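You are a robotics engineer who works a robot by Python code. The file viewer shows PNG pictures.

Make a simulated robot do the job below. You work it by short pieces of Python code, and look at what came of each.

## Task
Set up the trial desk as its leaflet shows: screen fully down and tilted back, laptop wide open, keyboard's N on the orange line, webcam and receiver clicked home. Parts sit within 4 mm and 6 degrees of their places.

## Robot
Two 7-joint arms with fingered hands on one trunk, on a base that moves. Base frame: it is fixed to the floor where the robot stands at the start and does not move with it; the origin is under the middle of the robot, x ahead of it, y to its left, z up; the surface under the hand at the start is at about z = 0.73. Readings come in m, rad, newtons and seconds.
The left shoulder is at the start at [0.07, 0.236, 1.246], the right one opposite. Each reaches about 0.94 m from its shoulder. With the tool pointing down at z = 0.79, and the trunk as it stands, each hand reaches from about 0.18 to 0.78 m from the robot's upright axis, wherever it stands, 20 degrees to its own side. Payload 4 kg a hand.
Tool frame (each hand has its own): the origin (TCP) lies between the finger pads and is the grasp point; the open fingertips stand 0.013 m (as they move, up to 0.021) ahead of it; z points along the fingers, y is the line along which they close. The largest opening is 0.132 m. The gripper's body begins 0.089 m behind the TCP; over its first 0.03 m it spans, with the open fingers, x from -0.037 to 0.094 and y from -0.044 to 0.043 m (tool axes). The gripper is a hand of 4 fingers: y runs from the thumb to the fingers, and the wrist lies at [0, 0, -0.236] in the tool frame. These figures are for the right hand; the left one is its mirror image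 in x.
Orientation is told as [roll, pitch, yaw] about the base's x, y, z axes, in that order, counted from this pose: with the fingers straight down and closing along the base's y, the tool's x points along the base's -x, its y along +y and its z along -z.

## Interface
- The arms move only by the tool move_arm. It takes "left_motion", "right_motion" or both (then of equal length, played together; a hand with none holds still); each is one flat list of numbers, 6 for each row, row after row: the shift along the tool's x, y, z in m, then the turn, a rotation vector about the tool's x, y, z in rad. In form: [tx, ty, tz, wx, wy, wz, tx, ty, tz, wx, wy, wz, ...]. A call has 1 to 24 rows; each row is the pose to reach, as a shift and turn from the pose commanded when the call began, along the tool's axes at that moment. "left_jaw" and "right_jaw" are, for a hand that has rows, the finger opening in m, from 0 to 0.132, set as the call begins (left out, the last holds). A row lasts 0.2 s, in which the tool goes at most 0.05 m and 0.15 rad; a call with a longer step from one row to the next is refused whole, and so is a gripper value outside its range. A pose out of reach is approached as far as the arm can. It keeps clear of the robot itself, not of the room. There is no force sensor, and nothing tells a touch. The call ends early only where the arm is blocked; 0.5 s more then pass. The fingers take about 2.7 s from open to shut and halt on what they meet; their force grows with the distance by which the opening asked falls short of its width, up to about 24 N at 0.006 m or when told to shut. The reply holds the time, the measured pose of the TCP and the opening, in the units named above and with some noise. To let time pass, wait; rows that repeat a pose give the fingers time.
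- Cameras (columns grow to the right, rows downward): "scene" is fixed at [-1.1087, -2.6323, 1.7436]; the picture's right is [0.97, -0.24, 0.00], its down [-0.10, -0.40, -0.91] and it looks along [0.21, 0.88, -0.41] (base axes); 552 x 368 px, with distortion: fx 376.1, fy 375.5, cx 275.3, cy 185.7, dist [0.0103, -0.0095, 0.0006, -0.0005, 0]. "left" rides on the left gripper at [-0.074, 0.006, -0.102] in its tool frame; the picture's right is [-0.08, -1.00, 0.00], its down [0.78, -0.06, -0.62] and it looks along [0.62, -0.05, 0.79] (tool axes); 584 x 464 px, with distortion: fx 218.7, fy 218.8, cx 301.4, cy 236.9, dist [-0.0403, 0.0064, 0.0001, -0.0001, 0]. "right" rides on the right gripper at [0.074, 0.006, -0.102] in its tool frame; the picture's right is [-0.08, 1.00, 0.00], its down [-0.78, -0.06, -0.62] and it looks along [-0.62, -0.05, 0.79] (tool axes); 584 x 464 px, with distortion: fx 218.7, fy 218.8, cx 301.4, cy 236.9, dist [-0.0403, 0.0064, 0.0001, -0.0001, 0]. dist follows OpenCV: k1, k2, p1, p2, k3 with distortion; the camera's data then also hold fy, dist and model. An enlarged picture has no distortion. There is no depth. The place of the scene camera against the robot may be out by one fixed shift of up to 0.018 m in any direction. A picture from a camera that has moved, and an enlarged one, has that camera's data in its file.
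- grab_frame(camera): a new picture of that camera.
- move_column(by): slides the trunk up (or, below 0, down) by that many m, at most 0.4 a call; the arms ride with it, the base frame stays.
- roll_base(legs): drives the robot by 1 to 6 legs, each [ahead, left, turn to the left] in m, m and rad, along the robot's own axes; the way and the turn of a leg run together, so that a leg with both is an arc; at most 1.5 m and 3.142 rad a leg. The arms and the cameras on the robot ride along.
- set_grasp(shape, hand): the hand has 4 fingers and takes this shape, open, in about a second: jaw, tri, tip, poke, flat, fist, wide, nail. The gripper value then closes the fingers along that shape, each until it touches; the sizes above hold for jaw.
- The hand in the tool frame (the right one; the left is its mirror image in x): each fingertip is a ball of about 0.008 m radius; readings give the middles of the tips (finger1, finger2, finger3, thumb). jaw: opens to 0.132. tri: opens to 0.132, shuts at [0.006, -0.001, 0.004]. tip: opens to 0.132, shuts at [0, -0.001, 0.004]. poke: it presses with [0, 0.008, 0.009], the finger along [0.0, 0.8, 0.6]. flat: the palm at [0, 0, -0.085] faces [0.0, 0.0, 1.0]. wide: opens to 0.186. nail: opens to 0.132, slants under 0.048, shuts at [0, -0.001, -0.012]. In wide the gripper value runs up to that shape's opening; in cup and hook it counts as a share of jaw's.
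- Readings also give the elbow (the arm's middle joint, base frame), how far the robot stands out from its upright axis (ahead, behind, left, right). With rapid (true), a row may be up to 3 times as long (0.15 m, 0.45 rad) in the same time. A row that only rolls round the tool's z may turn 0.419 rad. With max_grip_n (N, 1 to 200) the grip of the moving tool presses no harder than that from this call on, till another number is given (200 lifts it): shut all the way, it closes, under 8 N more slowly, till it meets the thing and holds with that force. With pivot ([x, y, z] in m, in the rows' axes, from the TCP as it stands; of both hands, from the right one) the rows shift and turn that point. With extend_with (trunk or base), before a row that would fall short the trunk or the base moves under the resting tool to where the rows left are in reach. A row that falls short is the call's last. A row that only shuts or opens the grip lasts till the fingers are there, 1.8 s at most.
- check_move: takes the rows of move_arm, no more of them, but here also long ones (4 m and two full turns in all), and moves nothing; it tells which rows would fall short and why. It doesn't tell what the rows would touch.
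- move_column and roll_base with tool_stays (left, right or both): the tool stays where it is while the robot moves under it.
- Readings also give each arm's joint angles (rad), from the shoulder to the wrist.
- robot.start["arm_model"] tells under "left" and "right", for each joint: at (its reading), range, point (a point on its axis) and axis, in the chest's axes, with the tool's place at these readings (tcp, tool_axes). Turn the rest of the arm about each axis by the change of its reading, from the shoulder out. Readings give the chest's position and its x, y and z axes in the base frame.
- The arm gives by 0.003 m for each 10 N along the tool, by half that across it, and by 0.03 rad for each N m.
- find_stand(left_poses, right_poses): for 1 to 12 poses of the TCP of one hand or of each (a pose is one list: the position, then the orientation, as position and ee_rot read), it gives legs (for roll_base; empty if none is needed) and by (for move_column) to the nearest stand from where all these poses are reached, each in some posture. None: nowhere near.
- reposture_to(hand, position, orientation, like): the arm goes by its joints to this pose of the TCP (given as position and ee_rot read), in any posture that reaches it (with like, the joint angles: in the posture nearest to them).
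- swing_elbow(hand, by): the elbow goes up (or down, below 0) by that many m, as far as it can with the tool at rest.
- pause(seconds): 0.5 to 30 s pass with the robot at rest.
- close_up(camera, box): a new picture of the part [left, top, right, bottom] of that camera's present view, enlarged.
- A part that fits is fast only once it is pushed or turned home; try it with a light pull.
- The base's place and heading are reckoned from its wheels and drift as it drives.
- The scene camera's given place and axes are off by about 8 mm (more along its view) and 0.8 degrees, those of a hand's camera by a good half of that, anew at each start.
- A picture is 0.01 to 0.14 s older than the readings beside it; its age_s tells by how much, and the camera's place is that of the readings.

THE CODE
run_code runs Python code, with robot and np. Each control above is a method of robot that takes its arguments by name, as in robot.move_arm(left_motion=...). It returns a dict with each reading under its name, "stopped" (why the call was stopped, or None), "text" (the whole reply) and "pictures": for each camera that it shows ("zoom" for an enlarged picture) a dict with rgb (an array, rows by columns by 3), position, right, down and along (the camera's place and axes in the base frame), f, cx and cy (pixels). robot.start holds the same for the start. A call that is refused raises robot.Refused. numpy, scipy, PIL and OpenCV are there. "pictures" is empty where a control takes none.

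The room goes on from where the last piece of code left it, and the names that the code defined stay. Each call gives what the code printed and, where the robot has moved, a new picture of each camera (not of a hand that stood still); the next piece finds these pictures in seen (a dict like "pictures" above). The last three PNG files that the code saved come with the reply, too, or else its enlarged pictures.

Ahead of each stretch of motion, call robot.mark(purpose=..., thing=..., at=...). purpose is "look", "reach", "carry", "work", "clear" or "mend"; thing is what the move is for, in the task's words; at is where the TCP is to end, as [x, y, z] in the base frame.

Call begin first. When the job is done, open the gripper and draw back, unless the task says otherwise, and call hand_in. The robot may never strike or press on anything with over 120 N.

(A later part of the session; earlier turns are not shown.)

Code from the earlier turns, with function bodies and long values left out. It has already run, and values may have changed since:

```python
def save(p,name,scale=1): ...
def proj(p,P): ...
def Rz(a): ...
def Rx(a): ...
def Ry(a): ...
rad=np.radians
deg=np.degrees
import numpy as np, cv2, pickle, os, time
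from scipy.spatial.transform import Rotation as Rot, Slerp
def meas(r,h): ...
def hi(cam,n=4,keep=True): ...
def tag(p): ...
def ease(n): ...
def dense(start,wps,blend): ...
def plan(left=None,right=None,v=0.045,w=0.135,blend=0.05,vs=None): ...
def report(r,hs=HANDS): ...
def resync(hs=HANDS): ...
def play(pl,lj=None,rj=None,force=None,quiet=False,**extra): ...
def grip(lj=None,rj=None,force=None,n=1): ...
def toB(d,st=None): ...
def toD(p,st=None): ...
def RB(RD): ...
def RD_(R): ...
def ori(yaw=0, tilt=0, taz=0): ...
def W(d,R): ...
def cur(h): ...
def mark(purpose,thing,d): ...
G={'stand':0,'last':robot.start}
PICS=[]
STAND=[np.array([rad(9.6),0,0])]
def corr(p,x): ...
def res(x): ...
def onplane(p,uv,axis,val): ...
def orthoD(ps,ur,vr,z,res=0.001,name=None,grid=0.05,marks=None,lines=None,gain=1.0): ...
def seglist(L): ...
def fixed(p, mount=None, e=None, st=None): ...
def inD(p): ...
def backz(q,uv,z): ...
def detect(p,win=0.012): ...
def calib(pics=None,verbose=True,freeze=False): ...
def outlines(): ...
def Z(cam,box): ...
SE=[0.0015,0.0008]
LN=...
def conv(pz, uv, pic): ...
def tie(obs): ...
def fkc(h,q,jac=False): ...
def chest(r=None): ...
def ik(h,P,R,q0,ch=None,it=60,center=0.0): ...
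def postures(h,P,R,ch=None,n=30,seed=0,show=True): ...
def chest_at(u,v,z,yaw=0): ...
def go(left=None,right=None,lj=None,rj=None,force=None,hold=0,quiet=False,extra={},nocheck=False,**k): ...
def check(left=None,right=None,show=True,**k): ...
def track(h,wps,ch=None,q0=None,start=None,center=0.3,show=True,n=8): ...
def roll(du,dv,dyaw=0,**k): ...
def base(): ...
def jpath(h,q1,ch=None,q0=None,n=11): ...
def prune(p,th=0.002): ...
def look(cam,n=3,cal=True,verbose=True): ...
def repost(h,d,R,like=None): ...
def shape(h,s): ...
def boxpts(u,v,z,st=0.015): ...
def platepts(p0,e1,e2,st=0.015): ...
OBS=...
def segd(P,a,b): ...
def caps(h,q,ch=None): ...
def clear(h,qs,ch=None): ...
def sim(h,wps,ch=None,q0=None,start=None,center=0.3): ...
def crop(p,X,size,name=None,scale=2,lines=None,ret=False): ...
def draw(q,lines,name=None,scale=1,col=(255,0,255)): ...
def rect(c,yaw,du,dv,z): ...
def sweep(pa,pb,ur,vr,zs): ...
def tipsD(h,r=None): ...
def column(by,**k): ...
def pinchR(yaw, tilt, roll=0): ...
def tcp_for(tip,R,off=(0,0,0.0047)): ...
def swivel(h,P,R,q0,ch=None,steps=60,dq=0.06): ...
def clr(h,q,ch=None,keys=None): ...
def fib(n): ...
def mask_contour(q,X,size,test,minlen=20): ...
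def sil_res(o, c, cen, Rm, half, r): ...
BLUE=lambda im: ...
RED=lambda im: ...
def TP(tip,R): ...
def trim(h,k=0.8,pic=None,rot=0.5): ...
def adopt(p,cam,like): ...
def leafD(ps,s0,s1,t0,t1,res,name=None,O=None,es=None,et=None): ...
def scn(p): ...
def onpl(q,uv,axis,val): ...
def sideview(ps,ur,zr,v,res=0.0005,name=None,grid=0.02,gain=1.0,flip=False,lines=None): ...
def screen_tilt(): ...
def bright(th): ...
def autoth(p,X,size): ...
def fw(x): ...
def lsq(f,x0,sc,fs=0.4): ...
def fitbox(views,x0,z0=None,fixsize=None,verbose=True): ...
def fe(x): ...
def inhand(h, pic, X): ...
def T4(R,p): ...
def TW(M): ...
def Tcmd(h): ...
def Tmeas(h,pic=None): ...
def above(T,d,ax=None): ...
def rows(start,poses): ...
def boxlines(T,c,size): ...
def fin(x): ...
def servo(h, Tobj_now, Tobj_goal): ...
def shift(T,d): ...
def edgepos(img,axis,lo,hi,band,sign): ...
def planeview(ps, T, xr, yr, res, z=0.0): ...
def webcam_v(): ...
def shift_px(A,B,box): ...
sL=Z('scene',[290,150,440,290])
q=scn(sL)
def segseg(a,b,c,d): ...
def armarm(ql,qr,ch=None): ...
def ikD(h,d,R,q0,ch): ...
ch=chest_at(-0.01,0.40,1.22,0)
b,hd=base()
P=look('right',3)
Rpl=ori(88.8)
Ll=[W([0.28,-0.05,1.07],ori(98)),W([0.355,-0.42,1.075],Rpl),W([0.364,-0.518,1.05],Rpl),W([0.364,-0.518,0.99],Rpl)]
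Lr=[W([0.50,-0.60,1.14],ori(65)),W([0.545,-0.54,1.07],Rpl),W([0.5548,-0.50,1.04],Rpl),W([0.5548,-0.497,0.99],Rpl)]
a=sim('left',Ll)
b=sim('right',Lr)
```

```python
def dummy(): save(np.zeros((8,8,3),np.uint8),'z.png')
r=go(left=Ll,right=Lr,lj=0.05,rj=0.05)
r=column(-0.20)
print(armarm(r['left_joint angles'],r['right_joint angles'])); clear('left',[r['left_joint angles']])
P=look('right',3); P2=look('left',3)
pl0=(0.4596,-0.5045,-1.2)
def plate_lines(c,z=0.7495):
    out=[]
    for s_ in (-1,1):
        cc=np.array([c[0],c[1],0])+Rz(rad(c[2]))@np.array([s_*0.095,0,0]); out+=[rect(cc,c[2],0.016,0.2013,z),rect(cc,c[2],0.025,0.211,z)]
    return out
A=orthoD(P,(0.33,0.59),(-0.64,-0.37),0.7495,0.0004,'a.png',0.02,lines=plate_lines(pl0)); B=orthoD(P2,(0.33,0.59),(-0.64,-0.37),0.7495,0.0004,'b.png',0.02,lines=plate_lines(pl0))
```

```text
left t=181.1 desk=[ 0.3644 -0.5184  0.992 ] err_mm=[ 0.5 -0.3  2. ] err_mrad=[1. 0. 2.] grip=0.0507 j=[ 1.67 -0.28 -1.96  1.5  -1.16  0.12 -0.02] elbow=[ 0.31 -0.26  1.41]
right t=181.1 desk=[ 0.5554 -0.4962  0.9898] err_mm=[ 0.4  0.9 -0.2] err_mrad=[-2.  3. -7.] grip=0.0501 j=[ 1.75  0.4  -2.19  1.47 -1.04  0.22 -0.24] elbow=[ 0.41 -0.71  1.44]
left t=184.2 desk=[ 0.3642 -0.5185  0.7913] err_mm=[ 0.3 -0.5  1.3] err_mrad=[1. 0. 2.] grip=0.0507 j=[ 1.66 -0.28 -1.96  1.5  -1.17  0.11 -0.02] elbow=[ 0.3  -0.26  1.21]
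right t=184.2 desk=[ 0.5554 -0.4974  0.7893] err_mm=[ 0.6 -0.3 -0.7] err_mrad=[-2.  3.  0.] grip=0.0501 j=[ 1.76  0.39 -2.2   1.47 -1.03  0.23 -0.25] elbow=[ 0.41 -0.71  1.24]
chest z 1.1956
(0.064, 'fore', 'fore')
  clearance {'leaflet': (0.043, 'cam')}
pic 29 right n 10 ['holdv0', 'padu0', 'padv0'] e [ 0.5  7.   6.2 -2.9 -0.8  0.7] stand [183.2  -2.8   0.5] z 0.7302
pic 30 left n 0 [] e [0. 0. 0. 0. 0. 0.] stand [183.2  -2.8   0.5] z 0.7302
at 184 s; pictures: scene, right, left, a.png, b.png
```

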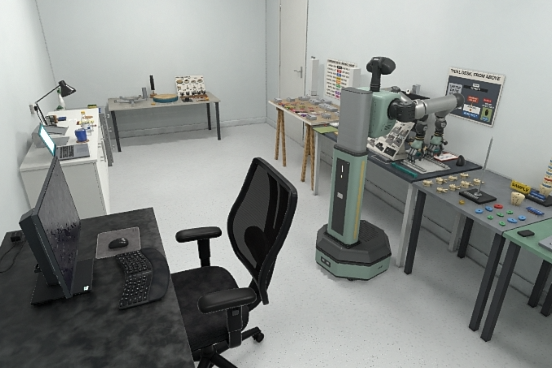

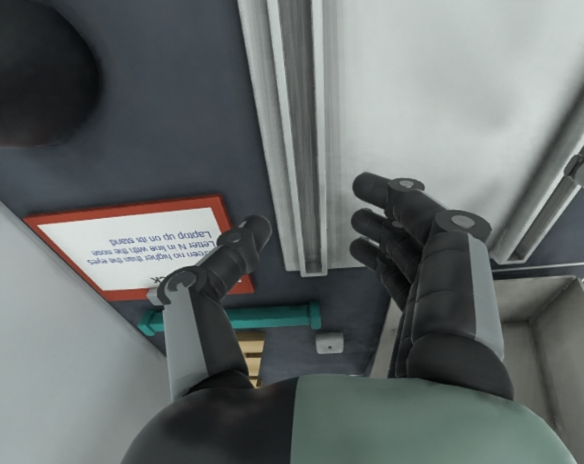

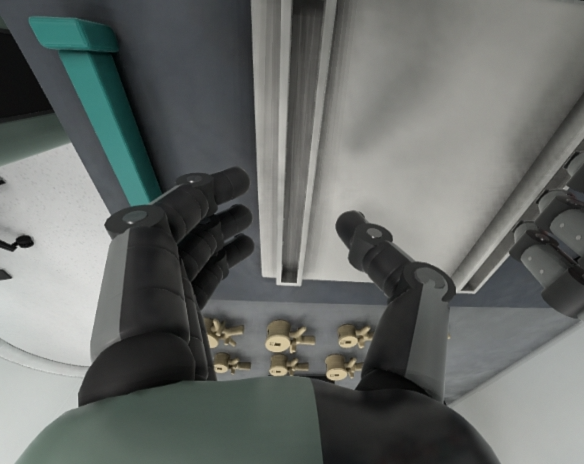

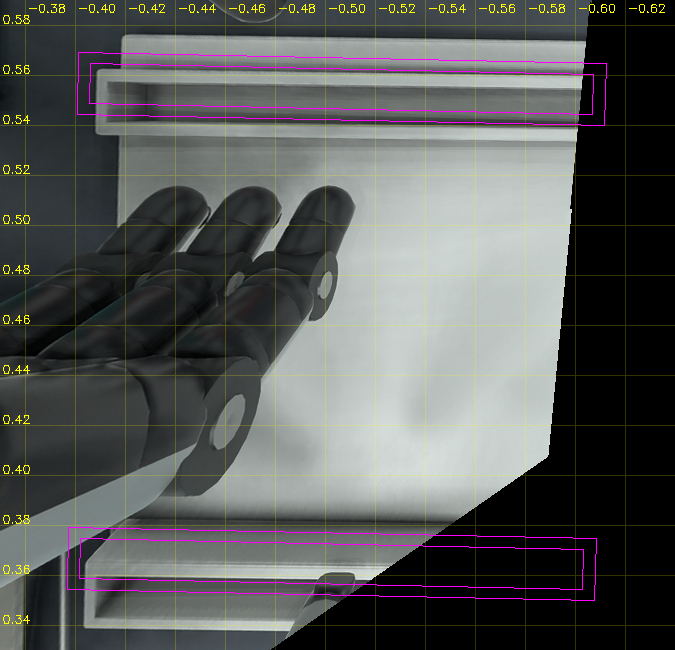

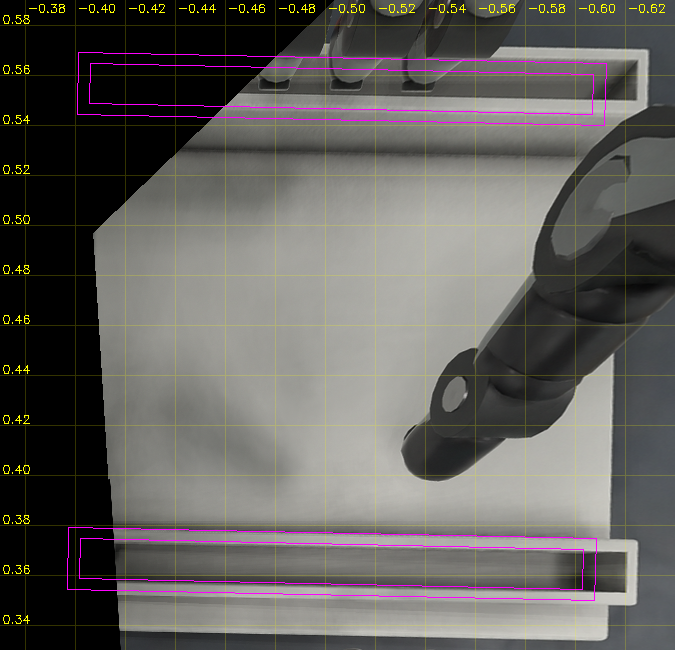

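```python
PICS[29]['obs']=[]; PICS[29].pop('e'); calib(verbose=True)
def look(cam,n=3,cal=True,verbose=True):
    p=hi(cam,n); detect(p,0.010 if not any(q.get('obs') and q['stand']==G['stand'] for q in PICS[:-1]) else 0.004)
    if cal and len(p['obs'])>=3:
        calib(verbose=False); detect(p,0.002); prune(p,0.0015); calib(verbose=False)
        if np.abs(p.get('e',np.zeros(6))/np.array([SE[0]]*3+[SE[1]]*3)).max()>3.2:
            print('  doubtful matches dropped',np.round(p['e']*1000,1)); p['obs']=[]; p.pop('e'); calib(verbose=False)
    elif len(p['obs'])<3: p['obs']=[]
    if verbose: print('pic',p['id'],cam,'n',len(p['obs']),sorted(set(o[0] for o in p['obs'])),'e',np.round(p.get('e',np.zeros(6))*1000,1),'stand',np.round(STAND[G['stand']]*1000,1),'z %.4f'%LN['z'])
    dummy(); return p
edgefit=r'''
def edge_meas(q,A,B,win=0.002,step=0.004,sign=0,thr=6,trim_=0.08):
    # find image edges beside the projected 3D segment A-B; returns (t, pixel) pairs
    g=q.get('gray')
    if g is None: g=q['gray']=cv2.GaussianBlur(q['rgb'].astype(np.float32),(0,0),0.9)
    H,Wd=g.shape[:2]; A=np.array(A,float); B=np.array(B,float); n=max(2,int(np.linalg.norm(B-A)/step)); out=[]
    for t in np.linspace(trim_,1-trim_,n):
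        X=A+(B-A)*t; uv=proj(q,X); u2=proj(q,X+(B-A)*1e-3)
        if np.isnan(uv).any() or np.isnan(u2).any(): continue
        d=u2-uv; 
        if np.linalg.norm(d)<1e-6: continue
        d/=np.linalg.norm(d); nr=np.array([-d[1],d[0]]); k=q['f']/((X-q['position'])@q['along']); wp=max(3,win*k)
        s=np.arange(-wp-2,wp+2.01,0.5); pts=uv+s[:,None]*nr
        if pts.min()<4 or pts[:,0].max()>Wd-5 or pts[:,1].max()>H-5: continue
        prof=sum(cv2.remap(g,(pts[:,0]+j*d[0]).astype(np.float32)[None],(pts[:,1]+j*d[1]).astype(np.float32)[None],cv2.INTER_LINEAR)[0] for j in (-2,0,2))/3
        if prof.max(-1).min()<1: continue
        gr=np.gradient(prof,axis=0)*2
        m=np.linalg.norm(gr,axis=1)/1.73 if sign==0 else gr.mean(1)*sign
        j=int(np.argmax((m*np.exp(-0.5*(s/(1.5*wp))**2))[3:-3]))+3
        if m[j]<thr or m[j]<m[j-1] or m[j]<m[j+1]: continue
        sj=s[j]+0.5*(m[j-1]-m[j+1])/(2*(m[j-1]-2*m[j]+m[j+1])-1e-9); out.append((t,uv+sj*nr))
    return out
def edge_fit(qs,model,x0,sc,wins=(0.003,0.0015,0.001),step=0.004,thr=6,prior=None,verbose=True,fs=0.25):
    # model(x,q) -> list of (A,B) or (A,B,sign) segments, the same count for every x
    qs=[inD(q) for q in qs]; x=np.array(x0,float); xp=x.copy()
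    for win in wins:
        M=[]
        for qi,q in enumerate(qs):
            for si,sg in enumerate(model(x,q)):
                ms=edge_meas(q,sg[0],sg[1],win,step,sg[2] if len(sg)>2 else 0,thr)
                if len(ms)>=2:
                    uv=np.array([m[1] for m in ms]); R_=((uv[:,0]-q['cx'])/q['f'])[:,None]*q['right']+((uv[:,1]-q['cy'])/q['f'])[:,None]*q['down']+q['along']
                    M.append((qi,si,R_/np.linalg.norm(R_,axis=1)[:,None]))
        def f(x):
            segs=[model(x,q) for q in qs]; o=[]
            for qi,si,R_ in M:
                A,B=segs[qi][si][:2]; n_=np.cross(R_,np.array(B)-np.array(A)); n_/=np.linalg.norm(n_,axis=1)[:,None]; o.append(n_@(np.array(A)-qs[qi]['position'])*1000)
            if prior is not None: o.append((x-xp)/np.array(prior)*fs)
            return np.concatenate(o)
        x=lsq(f,x,sc,fs)
    r=f(x)
    if verbose: print('edgefit',np.round(x,4),'n',len(r),'inl',int((np.abs(r)<0.5).sum()),'median %.2f'%np.median(np.abs(r)))
    return x
def polysegs(pts,q=None,bright_inside=None):
    pts=[np.array(p) for p in pts]; out=[]; c=np.mean(pts[:-1],0)
    for a,b in zip(pts[:-1],pts[1:]):
        if bright_inside is None: out.append((a,b)); continue
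        m=(a+b)/2; uv=proj(q,m); d=proj(q,m+(b-a)*1e-3)-uv; i=proj(q,m+(c-m)*1e-2)-uv
        s=np.sign(np.nan_to_num(np.array([-d[1],d[0]])@i)) or 1
        out.append((a,b,s*(1 if bright_inside else -1)))
    return out
'''
open('edgefit.py','w').write(edgefit); exec(edgefit)
def slots_model(x,q):
    out=[]
    for s_ in (-1,1):
        cc=np.array([x[0],x[1],0])+Rz(rad(x[2]))@np.array([s_*x[4]/2,0,0]); out+=polysegs(rect(cc,x[2],x[5],x[6],x[3]),q,False)
    return out
xp=edge_fit([PICS[i] for i in (0,3,27,29,30)],slots_model,[0.4596,-0.5145,-1.2,0.752,0.19,0.016,0.2013],[.001,.001,.3,.001,.001,.001,.001],wins=(0.004,0.002,0.001))
for i in (29,30): edge_fit([PICS[i]],lambda x,q:slots_model(np.concatenate([x,xp[3:]]),q),xp[:3],[.001,.001,.3])
```

```text
pic 26 right st 2 n 25 rms 0.22 e [ 0.4 -0.9  0.5  0.4  0.1  0.3]
 pic 27 right st 3 n 18 rms 0.20 e [-0.6  0.4  0.4 -0.2  0.2 -0.3]
 pic 28 left st 3 n 36 rms 0.14 e [-0.5 -0.1 -0.2  0.2 -0.2 -0. ]
mountL [-3.7  4.3  1.2  4.1  1.7 -2.8] +- [0.5 0.6 0.7 0.4 0.5 0.8]
mountR [ 0.4 -5.   3.4 -4.5  0.1 -5.7] +- [0.7 0.7 0.7 0.4 0.7 0.8]
z 0.7302 +- 0.0009 stand [183.1  -3.7  -0.1] +- [1.2 0.9 0.9]
edgefit [ 0.4593 -0.5146 -1.2196  0.7544  0.1894  0.0157  0.2002] n 876 inl 825 median 0.14
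edgefit [ 0.459  -0.5158 -1.4734] n 117 inl 98 median 0.20
edgefit [ 0.4592 -0.5161 -1.2668] n 140 inl 136 median 0.20
at 184 s; pictures: none, as the robot has not moved
```

```python
trim('left'); trim('right')
Tpl=T4(Rz(rad(-1.25)),[0.4592,-0.5156,0.7302])
Rpl=ori(88.75)
gL=T4(Rpl,(Tpl@np.array([-0.095-0.001,-0.008,0.0215,1]))[:3]); gR=T4(Rpl,(Tpl@np.array([0.095-0.001,0.008,0.0215,1]))[:3])
r=go(left=[TW(gL)],right=[TW(gR)],lj=0.042,rj=0.042,v=0.02)
r=grip(lj=0.0,rj=0.0,force=200); print(r['left_fingertips'],r['right_fingertips'])
HL=np.linalg.inv(Tpl)@gL; HR=np.linalg.inv(Tpl)@gR
def two(Ts,n=6):
    # object way points -> both hands' way points, finely enough that the hands keep their distance
    Ll=[];Lr=[]; T_=Tcmd('left')@np.linalg.inv(HL)
    P_,RR=dense((T_[:3,3],T_[:3,:3]),[(T[:3,3],T[:3,:3]) for T in Ts],0.04)
    for i in range(100//n*1,len(P_)+100//n-1,100//n):
        i=min(i,len(P_)-1); M=T4(RR[i],P_[i]); Ll.append(TW(M@HL)); Lr.append(TW(M@HR))
    return dict(left=Ll,right=Lr,blend=0)
def yawT(T,a,d=(0,0,0)): M=T.copy(); M[:3,:3]=Rz(rad(a))@T[:3,:3]; M[:3,3]+=np.array(d); return M
mark('carry','base plate',[0.583,0.416,0.752])
r=go(**two([shift(Tpl,[0,-0.008,0.015]),shift(Tpl,[0,-0.035,0.06])],n=5),v=0.025); print(r['left_fingertips'],r['right_fingertips'])
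```

```text
left t=185.1 desk=[ 0.3641 -0.5211  0.7528] err_mm=[1.  0.6 1.1] err_mrad=[1. 2. 3.] grip=0.0418 j=[ 1.59 -0.31 -2.02  1.43 -1.12  0.07 -0.05] elbow=[ 0.3  -0.27  1.19]
right t=185.1 desk=[ 0.5552 -0.5081  0.7512] err_mm=[ 1.5  1.8 -0.5] err_mrad=[-4.  2. -0.] grip=0.0353 j=[ 1.69  0.4  -2.23  1.43 -0.98  0.18 -0.27] elbow=[ 0.41 -0.71  1.21]
left t=186.6 desk=[ 0.3637 -0.5217  0.7531] err_mm=[ 0.7 -0.1  1.4] err_mrad=[1. 1. 1.] grip=0.0219 j=[ 1.59 -0.31 -2.02  1.43 -1.12  0.08 -0.06] elbow=[ 0.3  -0.27  1.19]
right t=186.6 desk=[ 0.5503 -0.509   0.7535] err_mm=[-3.2  0.1  1.8] err_mrad=[-5.  6. -1.] grip=0.0279 j=[ 1.69  0.4  -2.22  1.44 -0.99  0.19 -0.27] elbow=[ 0.41 -0.7   1.22]
[[-0.0232, 0.0191, 0.0049], [0.0005, 0.0189, 0.0049], [0.0226, 0.0193, 0.0062], [-0.0003, -0.021, 0.0031]] [[0.0227, 0.0216, 0.0054], [-0.0003, 0.0175, 0.0067], [-0.0226, 0.0176, 0.0058], [0.0002, -0.029, 0.0038]]
left t=187.8 desk=[ 0.3626 -0.556   0.8121] err_mm=[-0.6  0.4  0.4] err_mrad=[-0. 13.  2.] grip=0.0213 j=[ 1.68 -0.37 -1.91  1.4  -1.22  0.17 -0.02] elbow=[ 0.3  -0.29  1.22]
right t=187.8 desk=[ 0.5532 -0.5438  0.8112] err_mm=[-0.3  0.8 -0.5] err_mrad=[ 3. -1.  2.] grip=0.0153 j=[ 1.79  0.54 -2.16  1.57 -1.09  0.18 -0.31] elbow=[ 0.4  -0.76  1.25]
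[[-0.0233, 0.0168, 0.0055], [-0.0007, 0.0168, 0.0037], [0.0218, 0.0173, 0.0038], [0.0, -0.0215, 0.0039]] [[0.0233, 0.0096, 0.0048], [0.0, 0.0124, 0.0048], [-0.0235, 0.0119, 0.0051], [0.0007, -0.0181, 0.0023]]
at 188 s; pictures: scene, right, left
```

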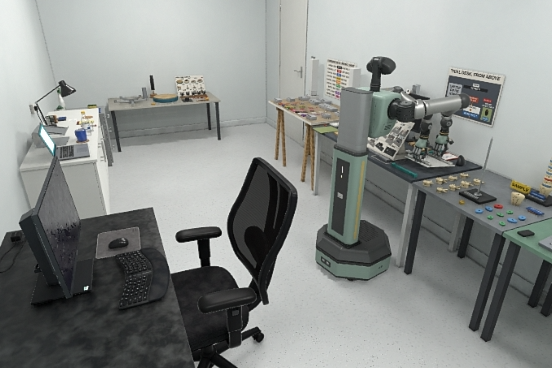

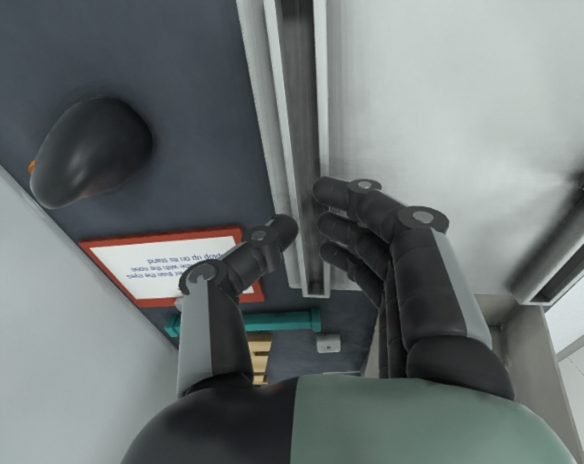

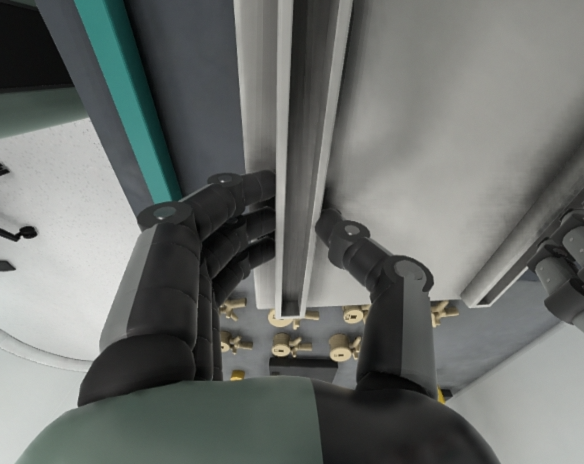

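```python
P=hi('right',3); P2=hi('left',3)
def slots3(T,q,outer=False):
    out=[]
    for s_ in (-1,1):
        pts=[(T@np.append(p,1))[:3] for p in rect((s_*0.095,0),0,0.0158,0.2005,0.024)]; out+=polysegs(pts,q,False)
    return out
def dT(x): return T4(Rot.from_rotvec(np.array(x[3:6])).as_matrix(),x[:3])
Tn=Tmeas('left')@np.linalg.inv(HL)
best=None
for droop in (0.06,0.12,0.18):
    T0_=Tn@T4(np.eye(3),[-0.095,0,0.017])@T4(Ry(droop),[0,0,0])@T4(np.eye(3),[0.095,0,-0.017])
    x=edge_fit([P,P2],lambda x,q:slots3(T0_@dT(x),q),np.zeros(6),[.001]*3+[.005]*3,wins=(0.005,0.003,0.001))
    T_=T0_@dT(x); print(droop,T_[:3,3],deg(Rot.from_matrix(T_[:3,:3]).as_euler('xyz')))
sZ=Z('scene',[405,135,460,180]); save(sZ,'a.png',2)
o=Z('right',[230,150,390,277]); save(o,'b.png',1.5)
```

```text
edgefit [-0.0001 -0.0009 -0.0042 -0.0122  0.0282  0.0002] n 195 inl 189 median 0.04
0.06 [ 0.4568 -0.5506  0.7795] [-0.5865  5.7982 -1.1273]
edgefit [ 0.0011 -0.0014  0.0014 -0.0094 -0.032   0.0001] n 242 inl 242 median 0.04
0.12 [ 0.4568 -0.5512  0.7794] [-0.4235  5.7844 -1.1146]
edgefit [ 0.0018 -0.0028 -0.0018  0.0661 -0.0297  0.0208] n 141 inl 123 median 0.08
0.18 [ 0.4549 -0.5525  0.7706] [4.1041 9.3136 0.0268]
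at 188 s; pictures: a.png, b.png
```

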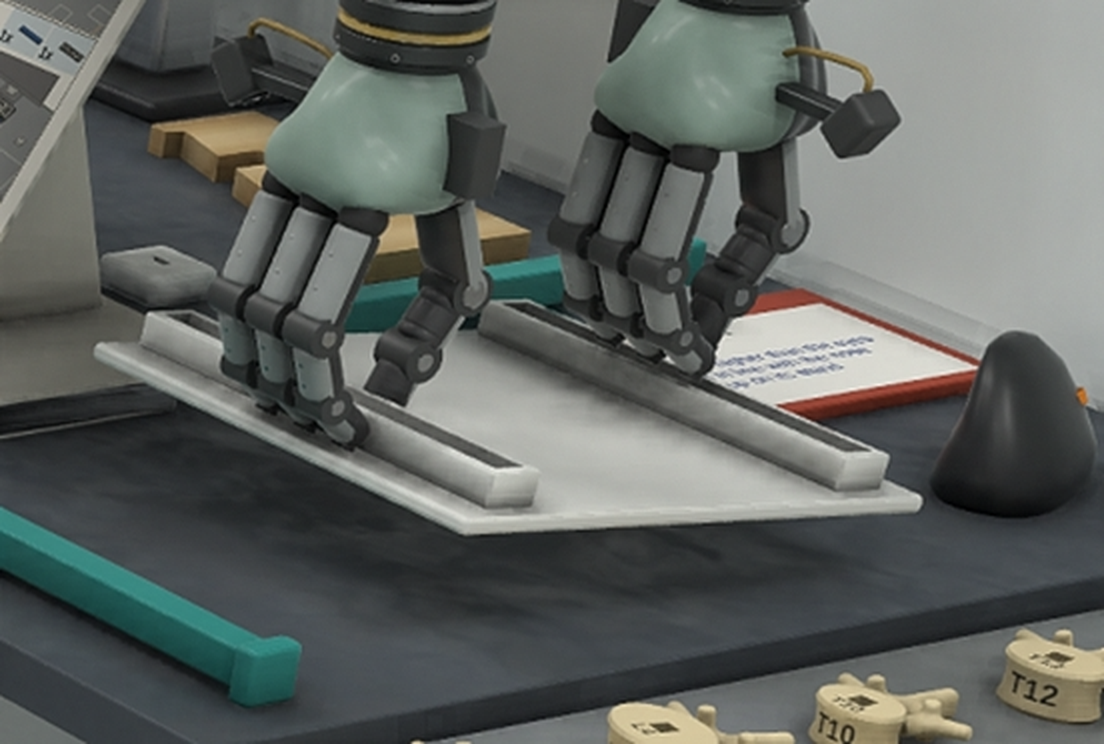

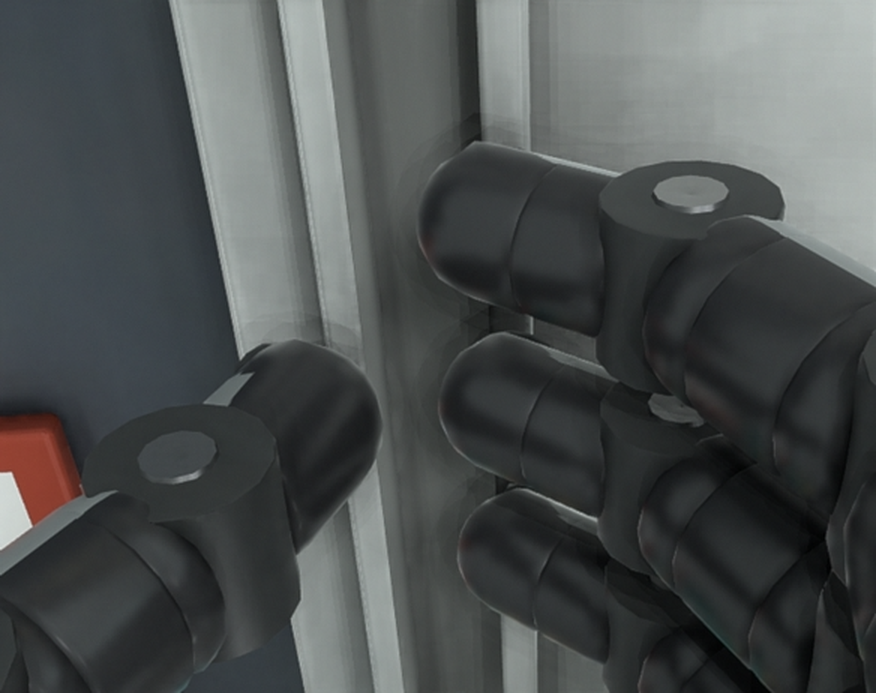

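```python
mark('mend','base plate',[0.553,-0.543,0.793])
Tnow=T4(Rot.from_euler('xyz',rad([-0.45,5.79,-1.12])).as_matrix(),[0.4568,-0.551,0.7794])
HR=shift(HR,[0,0,0.0018])
p,R=cur('right')
go(right=[W(p+[0,0,0.003],R)],rj=0.046,hold=3,quiet=True)
r=go(right=[TW(Tnow@HR)],v=0.012)
r=grip(rj=0.0); print(r['right_fingertips'])
o=Z('right',[230,150,390,277]); save(o,'b.png',1.2)
```

```text
right t=190.2 desk=[ 0.552  -0.5434  0.7918] err_mm=[-1.   1.1 -1.2] err_mrad=[-1.  1.  1.] grip=0.0452 j=[ 1.74  0.48 -2.17  1.42 -1.12  0.31 -0.39] elbow=[ 0.41 -0.73  1.23]
right t=192.4 desk=[ 0.5523 -0.5435  0.7921] err_mm=[-0.7  1.1 -0.9] err_mrad=[-1. -0. -2.] grip=0.0211 j=[ 1.74  0.48 -2.18  1.42 -1.12  0.31 -0.39] elbow=[ 0.41 -0.73  1.23]
[[0.0222, 0.0181, 0.0045], [-0.0005, 0.0181, 0.0049], [-0.0237, 0.0173, 0.0051], [0.0005, -0.02, 0.0036]]
at 192 s; pictures: scene, right, b.png
```

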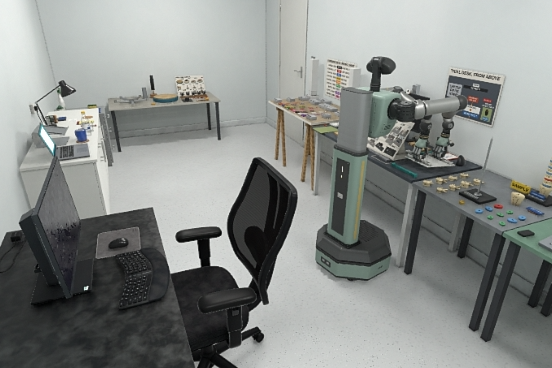

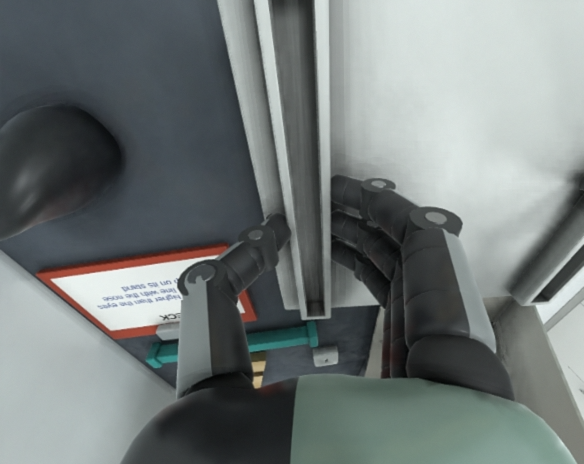

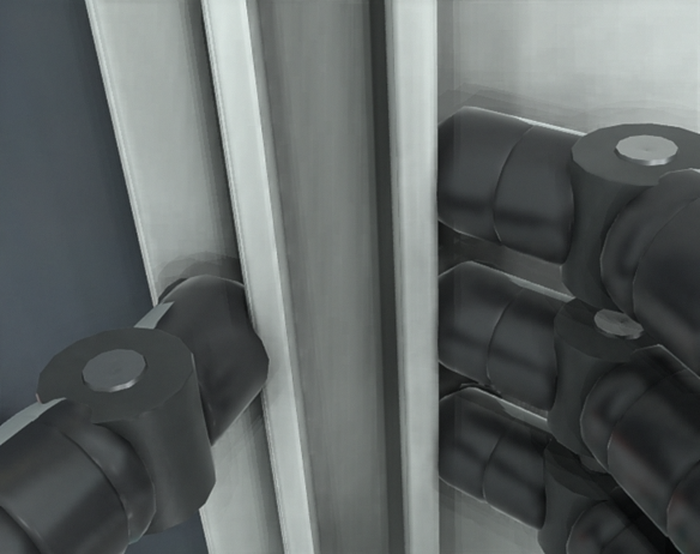

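```python
mark('carry','base plate',[0.583,0.416,0.752])
Tl=Tcmd('left')@np.linalg.inv(HL)
r=go(left=[TW(shift(Tl,[0,0,0.01])@HL)],right=[TW(shift(Tl,[0,0,0.01])@HR)],v=0.015); print(r['left_fingertips'],r['right_fingertips'])
r=column(0.20)
Tl=Tcmd('left')@np.linalg.inv(HL); b,hd=base()
pf=np.append(b,0)+Rz(rad(hd))@np.array([0.50,0,0]); pf[2]=1.048
Tend=T4(Rz(rad(-90+hd)),pf)
way=two([yawT(Tl,-6,[0,0,0.05]),T4(Rz(rad(-45)),[0.45,-0.47,1.05]),Tend],n=5)
a=sim('left',way['left']); b_=sim('right',way['right']); print(armarm(a,b_))
r=go(**way,v=0.035,w=0.11); print(r['left_fingertips'],r['right_fingertips'])
```

```text
left t=193.4 desk=[ 0.3634 -0.5575  0.8236] err_mm=[ 0.5 -1.   1.9] err_mrad=[-1. -4.  4.] grip=0.0220 j=[ 1.7  -0.36 -1.89  1.43 -1.22  0.16 -0.01] elbow=[ 0.3  -0.29  1.23]
right t=193.4 desk=[ 0.5521 -0.5453  0.8229] err_mm=[-1.1 -0.9 -0.6] err_mrad=[-0.  1.  2.] grip=0.0208 j=[ 1.81  0.55 -2.14  1.58 -1.12  0.2  -0.31] elbow=[ 0.4  -0.76  1.25]
[[-0.0231, 0.017, 0.0054], [-0.0002, 0.0177, 0.0045], [0.0237, 0.0195, 0.0058], [0.0003, -0.0187, 0.0032]] [[0.0227, 0.0169, 0.0045], [-0.0001, 0.0173, 0.0059], [-0.0222, 0.0167, 0.0061], [0.0005, -0.02, 0.0036]]
left t=196.5 desk=[ 0.3635 -0.5562  1.0203] err_mm=[ 0.4  0.3 -1.4] err_mrad=[ 1. -5.  4.] grip=0.0220 j=[ 1.7  -0.37 -1.9   1.43 -1.22  0.16 -0.  ] elbow=[ 0.3  -0.29  1.43]
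right t=196.5 desk=[ 0.5536 -0.5443  1.0225] err_mm=[ 0.2  0.3 -1. ] err_mrad=[-0.  1.  2.] grip=0.0208 j=[ 1.81  0.55 -2.15  1.58 -1.12  0.2  -0.31] elbow=[ 0.4  -0.76  1.46]
chest z 1.3962
  worst 0.0000 minmargin 0.03 [ 1.88  0.4  -2.03  1.86 -1.17  0.18 -1.72] elbow [ 0.25 -0.04  1.48] j5 [ 0.39 -0.26  1.38]
  clearance {}
  worst 0.0000 minmargin 0.22 [ 1.87  0.37 -2.01  1.78 -1.19  0.2   1.4 ] elbow [ 0.41 -0.7   1.48] j5 [ 0.45 -0.44  1.38]
  clearance {}
(0.096, 'fore', 'fore')
left t=199.9 desk=[ 0.4049 -0.2529  1.0712] err_mm=[0.5 1.3 1.7] err_mrad=[-0. -8. -2.] grip=0.0219 j=[ 2.    0.35 -2.17  1.9  -1.02  0.23 -1.66] elbow=[ 0.25 -0.05  1.52]
right t=199.9 desk=[ 0.4612 -0.4345  1.0721] err_mm=[0.1 1.7 0.8] err_mrad=[-2.  0. -4.] grip=0.0211 j=[ 1.84  0.39 -1.96  1.8  -1.24  0.17  1.39] elbow=[ 0.41 -0.7   1.47]
[[-0.0231, 0.017, 0.0054], [0.0002, 0.0177, 0.0048], [0.0227, 0.0187, 0.0051], [0.0003, -0.0187, 0.0032]] [[0.0227, 0.0169, 0.0045], [-0.0001, 0.0173, 0.0059], [-0.0222, 0.0167, 0.0061], [0.0005, -0.02, 0.0036]]
at 200 s; pictures: scene, right, left
```

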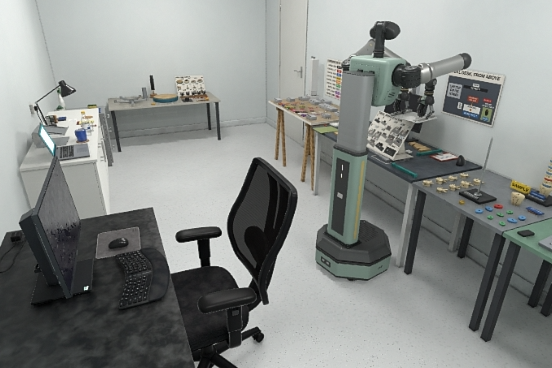

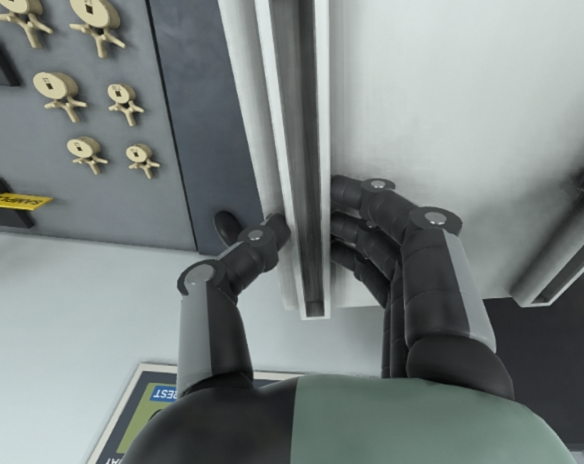

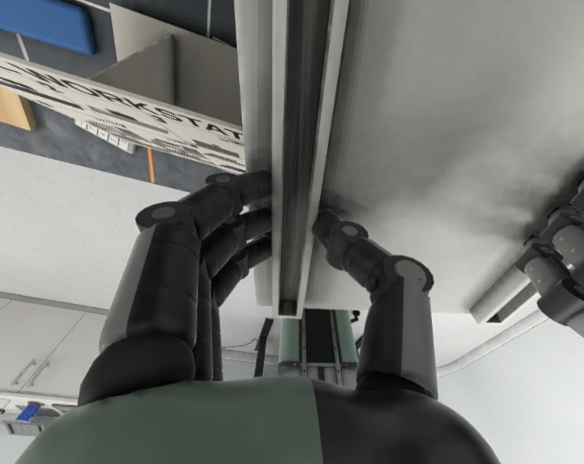

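```python
b,hd=base()
r=roll(0.0-b[0],0.405-b[1],-hd)
P=look('right',3); P2=look('left',3)
Tg=T4(Rz(-np.pi/2),[(LN['standu0']+LN['standu1'])/2,(LN['standv0']+LN['standv1'])/2,LN['z']]); print(Tg[:3,3])
print('plate',(Tmeas('left')@np.linalg.inv(HL))[:3,3],(Tmeas('right')@np.linalg.inv(HR))[:3,3])
```

```text
left t=204.3 desk=[0.4886 0.5221 1.0713] err_mm=[0. 0. 0.] err_mrad=[0. 0. 0.] grip=0.0216 j=[ 2.    0.35 -2.17  1.9  -1.02  0.23 -1.66] elbow=[0.37 0.75 1.52]
right t=204.3 desk=[0.5052 0.332  1.0706] err_mm=[0. 0. 0.] err_mrad=[0. 0. 0.] grip=0.0205 j=[ 1.84  0.39 -1.96  1.8  -1.24  0.17  1.39] elbow=[0.39 0.08 1.47]
base [-0.0017  0.4177  0.    ] 0.7958731482308474
pic 33 right n 19 ['holdu0', 'holdu1', 'holdv0', 'holdv1', 'numv0'] e [ 0.2 -0.  -0.1 -0.  -0.  -0.1] stand [199.1   3.1   7.4] z 0.7302
pic 34 left n 0 [] e [0. 0. 0. 0. 0. 0.] stand [199.1   3.1   7.4] z 0.7302
[0.5837 0.4163 0.7302]
plate [0.496  0.412  1.0504] [0.4953 0.4118 1.0469]
at 204 s; pictures: scene, right, left, z.png
```

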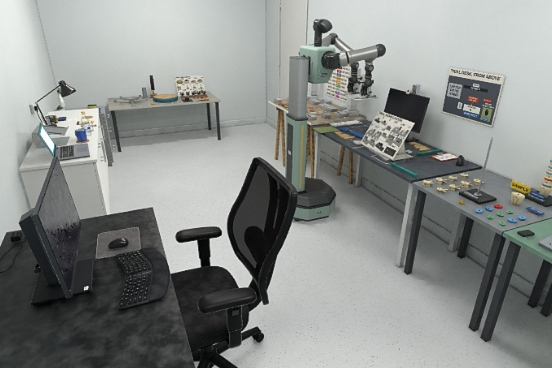

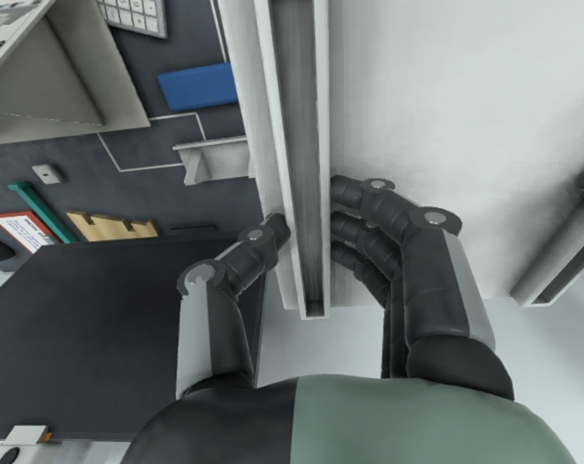

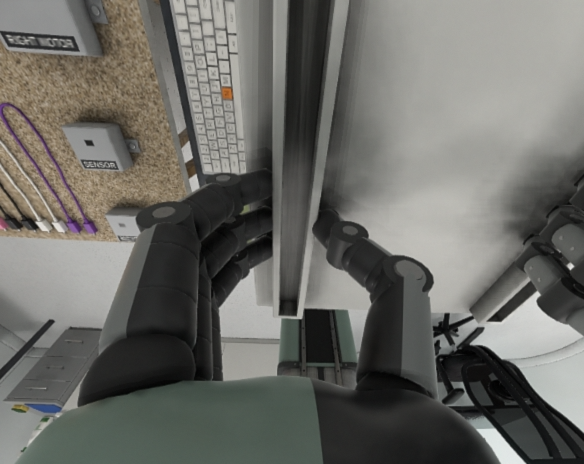

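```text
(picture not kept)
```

```python
def plate_pose(pics,T0_):
    x=edge_fit(pics,lambda x,q:slots3(T0_@dT(x),q),np.zeros(6),[.001]*3+[.005]*3,wins=(0.004,0.002,0.001)); T_=T0_@dT(x)
    print('  plate',T_[:3,3],deg(Rot.from_matrix(T_[:3,:3]).as_euler('xyz'))); return T_
Tn=plate_pose([P,P2],Tmeas('right')@np.linalg.inv(HR))
HL=np.linalg.inv(Tn)@Tcmd('left'); HR=np.linalg.inv(Tn)@Tcmd('right')
r=column(-0.185)
way=two([shift(Tg,[-0.02,0,0.07]),shift(Tg,[0,0,0.012])],n=4)
r=go(**way,v=0.03)
P=look('right',3); P2=look('left',3)
Tn=plate_pose([P,P2],Tcmd('right')@np.linalg.inv(HR))
orthoD([P],(0.42,0.76),(0.05,0.40),LN['z'],0.0005,'a.png',0.02,lines=outlines())
orthoD([P2],(0.36,0.74),(0.44,0.74),LN['z'],0.0005,'b.png',0.02,lines=outlines());
```

```text
edgefit [-0.     -0.001   0.0012  0.008   0.0028  0.0013] n 183 inl 143 median 0.04
  plate [0.4942 0.4118 1.0482] [  0.5182  -0.0685 -90.4997]
left t=207.2 desk=[0.4892 0.5069 0.8878] err_mm=[ 0.8 -1.1  1.5] err_mrad=[ 8. -8.  1.] grip=0.0212 j=[ 2.    0.35 -2.17  1.9  -1.03  0.22 -1.65] elbow=[0.38 0.74 1.34]
right t=207.2 desk=[0.5022 0.3164 0.8862] err_mm=[ 0.2 -1.4  0.6] err_mrad=[2. 0. 0.] grip=0.0207 j=[ 1.83  0.39 -1.96  1.79 -1.24  0.17  1.39] elbow=[0.39 0.07 1.29]
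chest z 1.2131
left t=209.3 desk=[0.578  0.5113 0.7652] err_mm=[ 0.8 -1.2 -0.3] err_mrad=[  2. -10.  -2.] grip=0.0212 j=[ 1.67  0.23 -2.2   1.38 -0.98  0.19 -1.96] elbow=[0.41 0.7  1.23]
right t=209.3 desk=[0.5921 0.3211 0.7664] err_mm=[-0.4 -1.3  1.9] err_mrad=[-2. -1. -2.] grip=0.0207 j=[ 1.6   0.19 -2.09  1.23 -1.09  0.19  1.09] elbow=[0.41 0.13 1.2 ]
pic 35 right n 0 [] e [0. 0. 0. 0. 0. 0.] stand [199.1   3.1   7.4] z 0.7302
pic 36 left n 4 ['kb', 'numv0', 'numv1'] e [ 0.2 -0.4  0.2  0.2  0.1 -0.3] stand [199.1   2.8   7.2] z 0.7302
edgefit [ 0.0011  0.0003 -0.0003 -0.0124  0.002  -0.0128] n 237 inl 217 median 0.20
  plate [0.5844 0.4153 0.7419] [ -0.7094   0.1097 -90.7344]
at 209 s; pictures: scene, right, left, z.png, a.png, b.png
```

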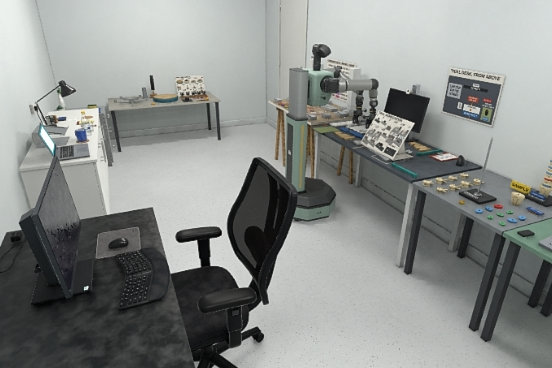

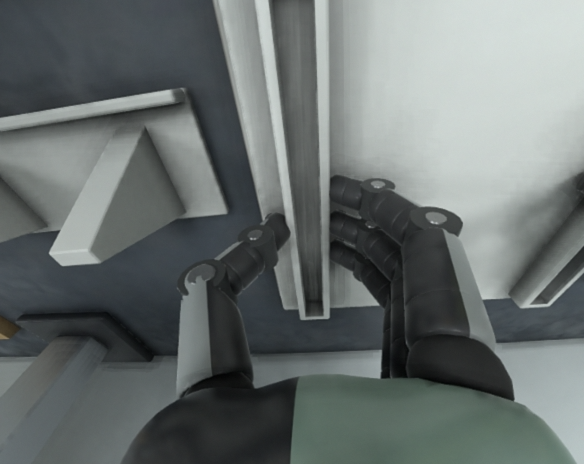

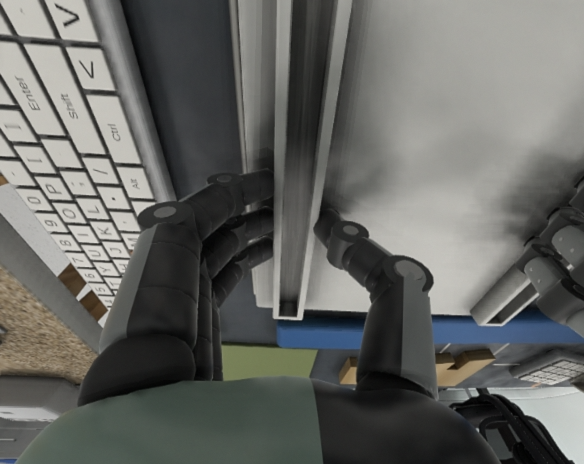

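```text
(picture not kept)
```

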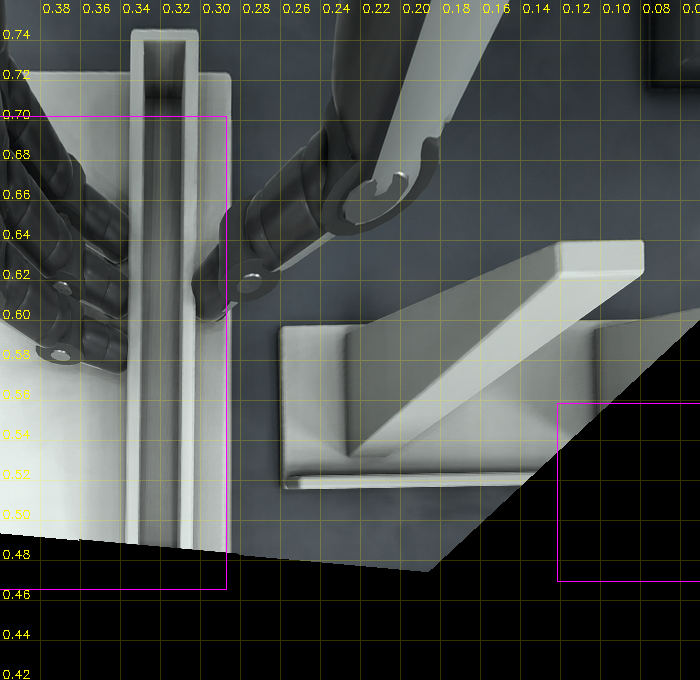

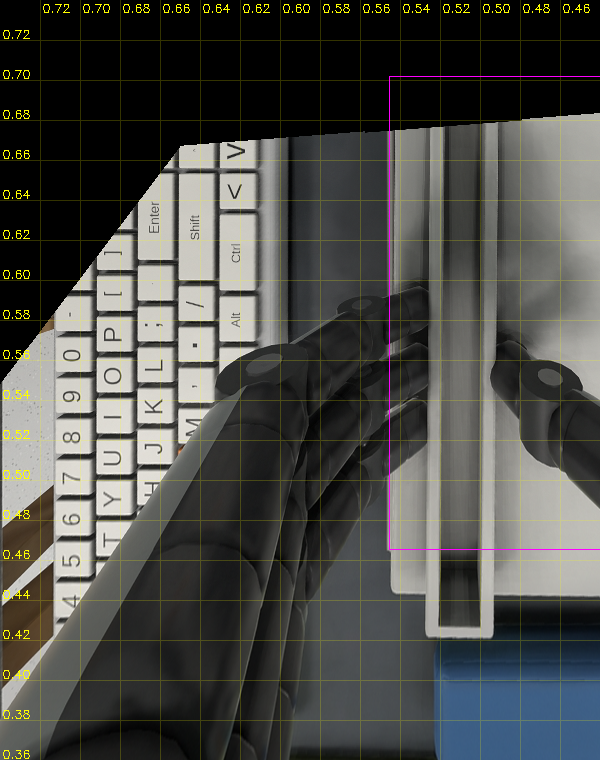

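```python
HL=np.linalg.inv(Tn)@Tcmd('left'); HR=np.linalg.inv(Tn)@Tcmd('right')
r=go(**two([shift(Tg,[0,0,0.005]),shift(Tg,[0,0,-0.0012])],n=2),v=0.008)
P=look('right',3); P2=look('left',3)
Tn=plate_pose([P,P2],Tg)
A=orthoD([P],(0.46,0.72),(0.25,0.36),LN['z']+0.003,0.0003,'a.png',0.02,lines=outlines())
B=orthoD([P2],(0.44,0.70),(0.48,0.59),LN['z']+0.003,0.0003,'b.png',0.02,lines=outlines())
save(np.hstack([B[:860],A[:860]]),'a.png'); os.remove('b.png')
```

```text
left t=210.2 desk=[0.5751 0.5113 0.753 ] err_mm=[-0.1 -2.4  0.6] err_mrad=[ 7. -8. -1.] grip=0.0213 j=[ 1.65  0.23 -2.21  1.39 -0.96  0.15 -1.94] elbow=[0.41 0.7  1.22]
right t=210.2 desk=[0.5925 0.3225 0.7527] err_mm=[-0.6 -1.4  0.8] err_mrad=[2. 3. 1.] grip=0.0207 j=[ 1.57  0.18 -2.1   1.22 -1.07  0.17  1.07] elbow=[0.41 0.14 1.2 ]
pic 37 right n 4 ['standv0'] e [ 0.1  0.1  0.3  0.   0.1 -0. ] stand [198.5   2.7   7.3] z 0.7302
pic 38 left n 9 ['kb', 'numv0', 'numv1', 'standv1'] e [ 0.2  0.5 -1.1 -0.1  0.6  0.3] stand [199.2   3.    6.8] z 0.7303
edgefit [ 0.0003 -0.0006 -0.0004 -0.0019  0.0013  0.0082] n 231 inl 158 median 0.10
  plate [0.5831 0.4161 0.7298] [ -0.1097   0.0768 -89.5319]
at 210 s; pictures: scene, right, left, z.png, a.png
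```

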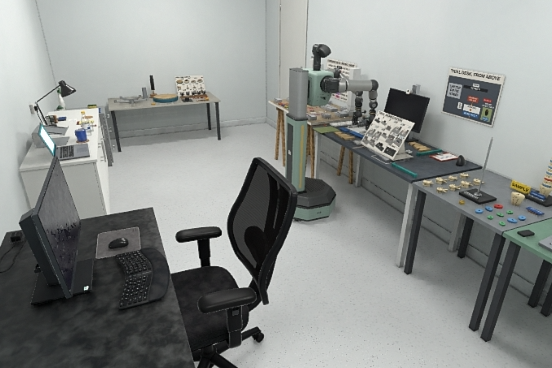

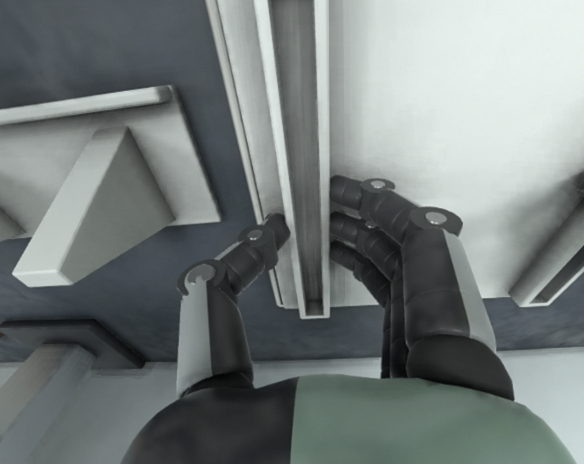

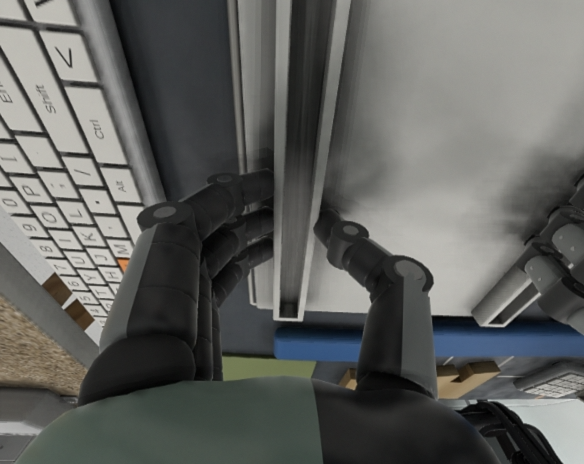

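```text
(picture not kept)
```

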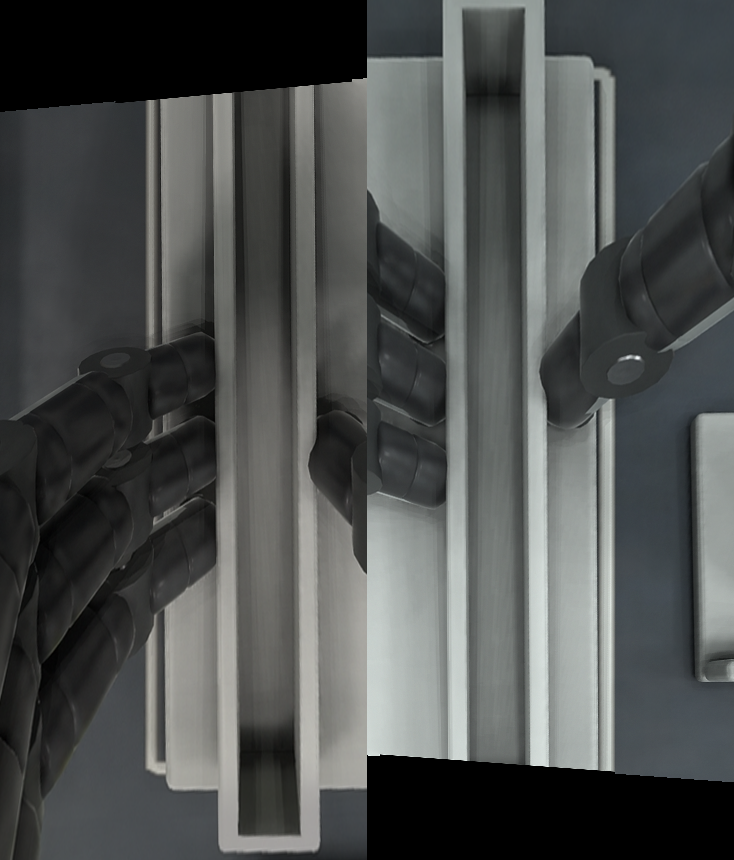

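```python
Tplate=Tn.copy()
mark('clear','base plate',[0.56,0.42,0.86])
grip(lj=0.042,rj=0.042)
pl_,Rl_=cur('left'); pr_,Rr2=cur('right')
r=go(left=[W(pl_+[0,0,0.04],Rl_),W([0.53,0.56,0.88],ori(40))],right=[W(pr_+[0,0,0.04],Rr2),W([0.45,0.30,0.87],ori(40))])
P=look('right',3); P2=look('left',3)
Tplate=plate_pose([P,P2],Tplate)
print('cheek top z',sweep(PICS[0],PICS[3],(0.63,0.76),(-0.28,-0.06),np.arange(0.738,0.752,0.0005)))
orthoD(PICS[3],(0.62,0.77),(-0.29,-0.05),0.7445,0.0002,'a.png',0.01)
orthoD(PICS[7],(0.23,0.38),(0.20,0.44),0.7445,0.0002,'b.png',0.01);
```

```text
left t=212.6 desk=[0.5742 0.5113 0.7524] err_mm=[-0.9 -3.   0. ] err_mrad=[ 2.  2. -1.] grip=0.0426 j=[ 1.64  0.23 -2.21  1.37 -0.96  0.17 -1.95] elbow=[0.41 0.7  1.22]
right t=212.6 desk=[0.5924 0.3229 0.7527] err_mm=[-0.6 -1.4  0.8] err_mrad=[4. 3. 3.] grip=0.0426 j=[ 1.57  0.18 -2.1   1.22 -1.07  0.17  1.06] elbow=[0.41 0.14 1.2 ]
left t=214.9 desk=[0.5302 0.5559 0.8799] err_mm=[ 1.  -4.  -0.1] err_mrad=[ 2.  4. -1.] grip=0.0419 j=[ 1.83  0.49 -2.    1.73 -1.24  0.18 -1.22] elbow=[0.38 0.78 1.29]
right t=214.9 desk=[0.4488 0.2976 0.8717] err_mm=[-0.7 -2.6  1.7] err_mrad=[ 2.  2. -0.] grip=0.0426 j=[ 1.89  0.46 -2.06  2.01 -1.14  0.11  0.81] elbow=[0.38 0.04 1.3 ]
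pic 39 right n 20 ['holdu0', 'holdu1', 'holdv1', 'numv0', 'numv1', 'standu0', 'standv0'] e [ 0.6 -0.5  0.2 -0.1 -0.5  0.2] stand [198.9   2.9   7.1] z 0.7303
pic 40 left n 27 ['holdv0', 'kb', 'numv0', 'numv1', 'standu1', 'standv1'] e [-0.1 -1.1 -1.3  0.2  0.7 -0.6] stand [199.4   3.    6.6] z 0.7304
edgefit [-0.0003 -0.0006  0.0007 -0.0017  0.0006 -0.001 ] n 304 inl 301 median 0.12
  plate [0.5825 0.4164 0.7306] [ -0.2073   0.1085 -89.5897]
cheek top z (np.float64(0.7454999999999992), np.float32(0.9154979))
at 215 s; pictures: scene, right, left, z.png, a.png, b.png
```

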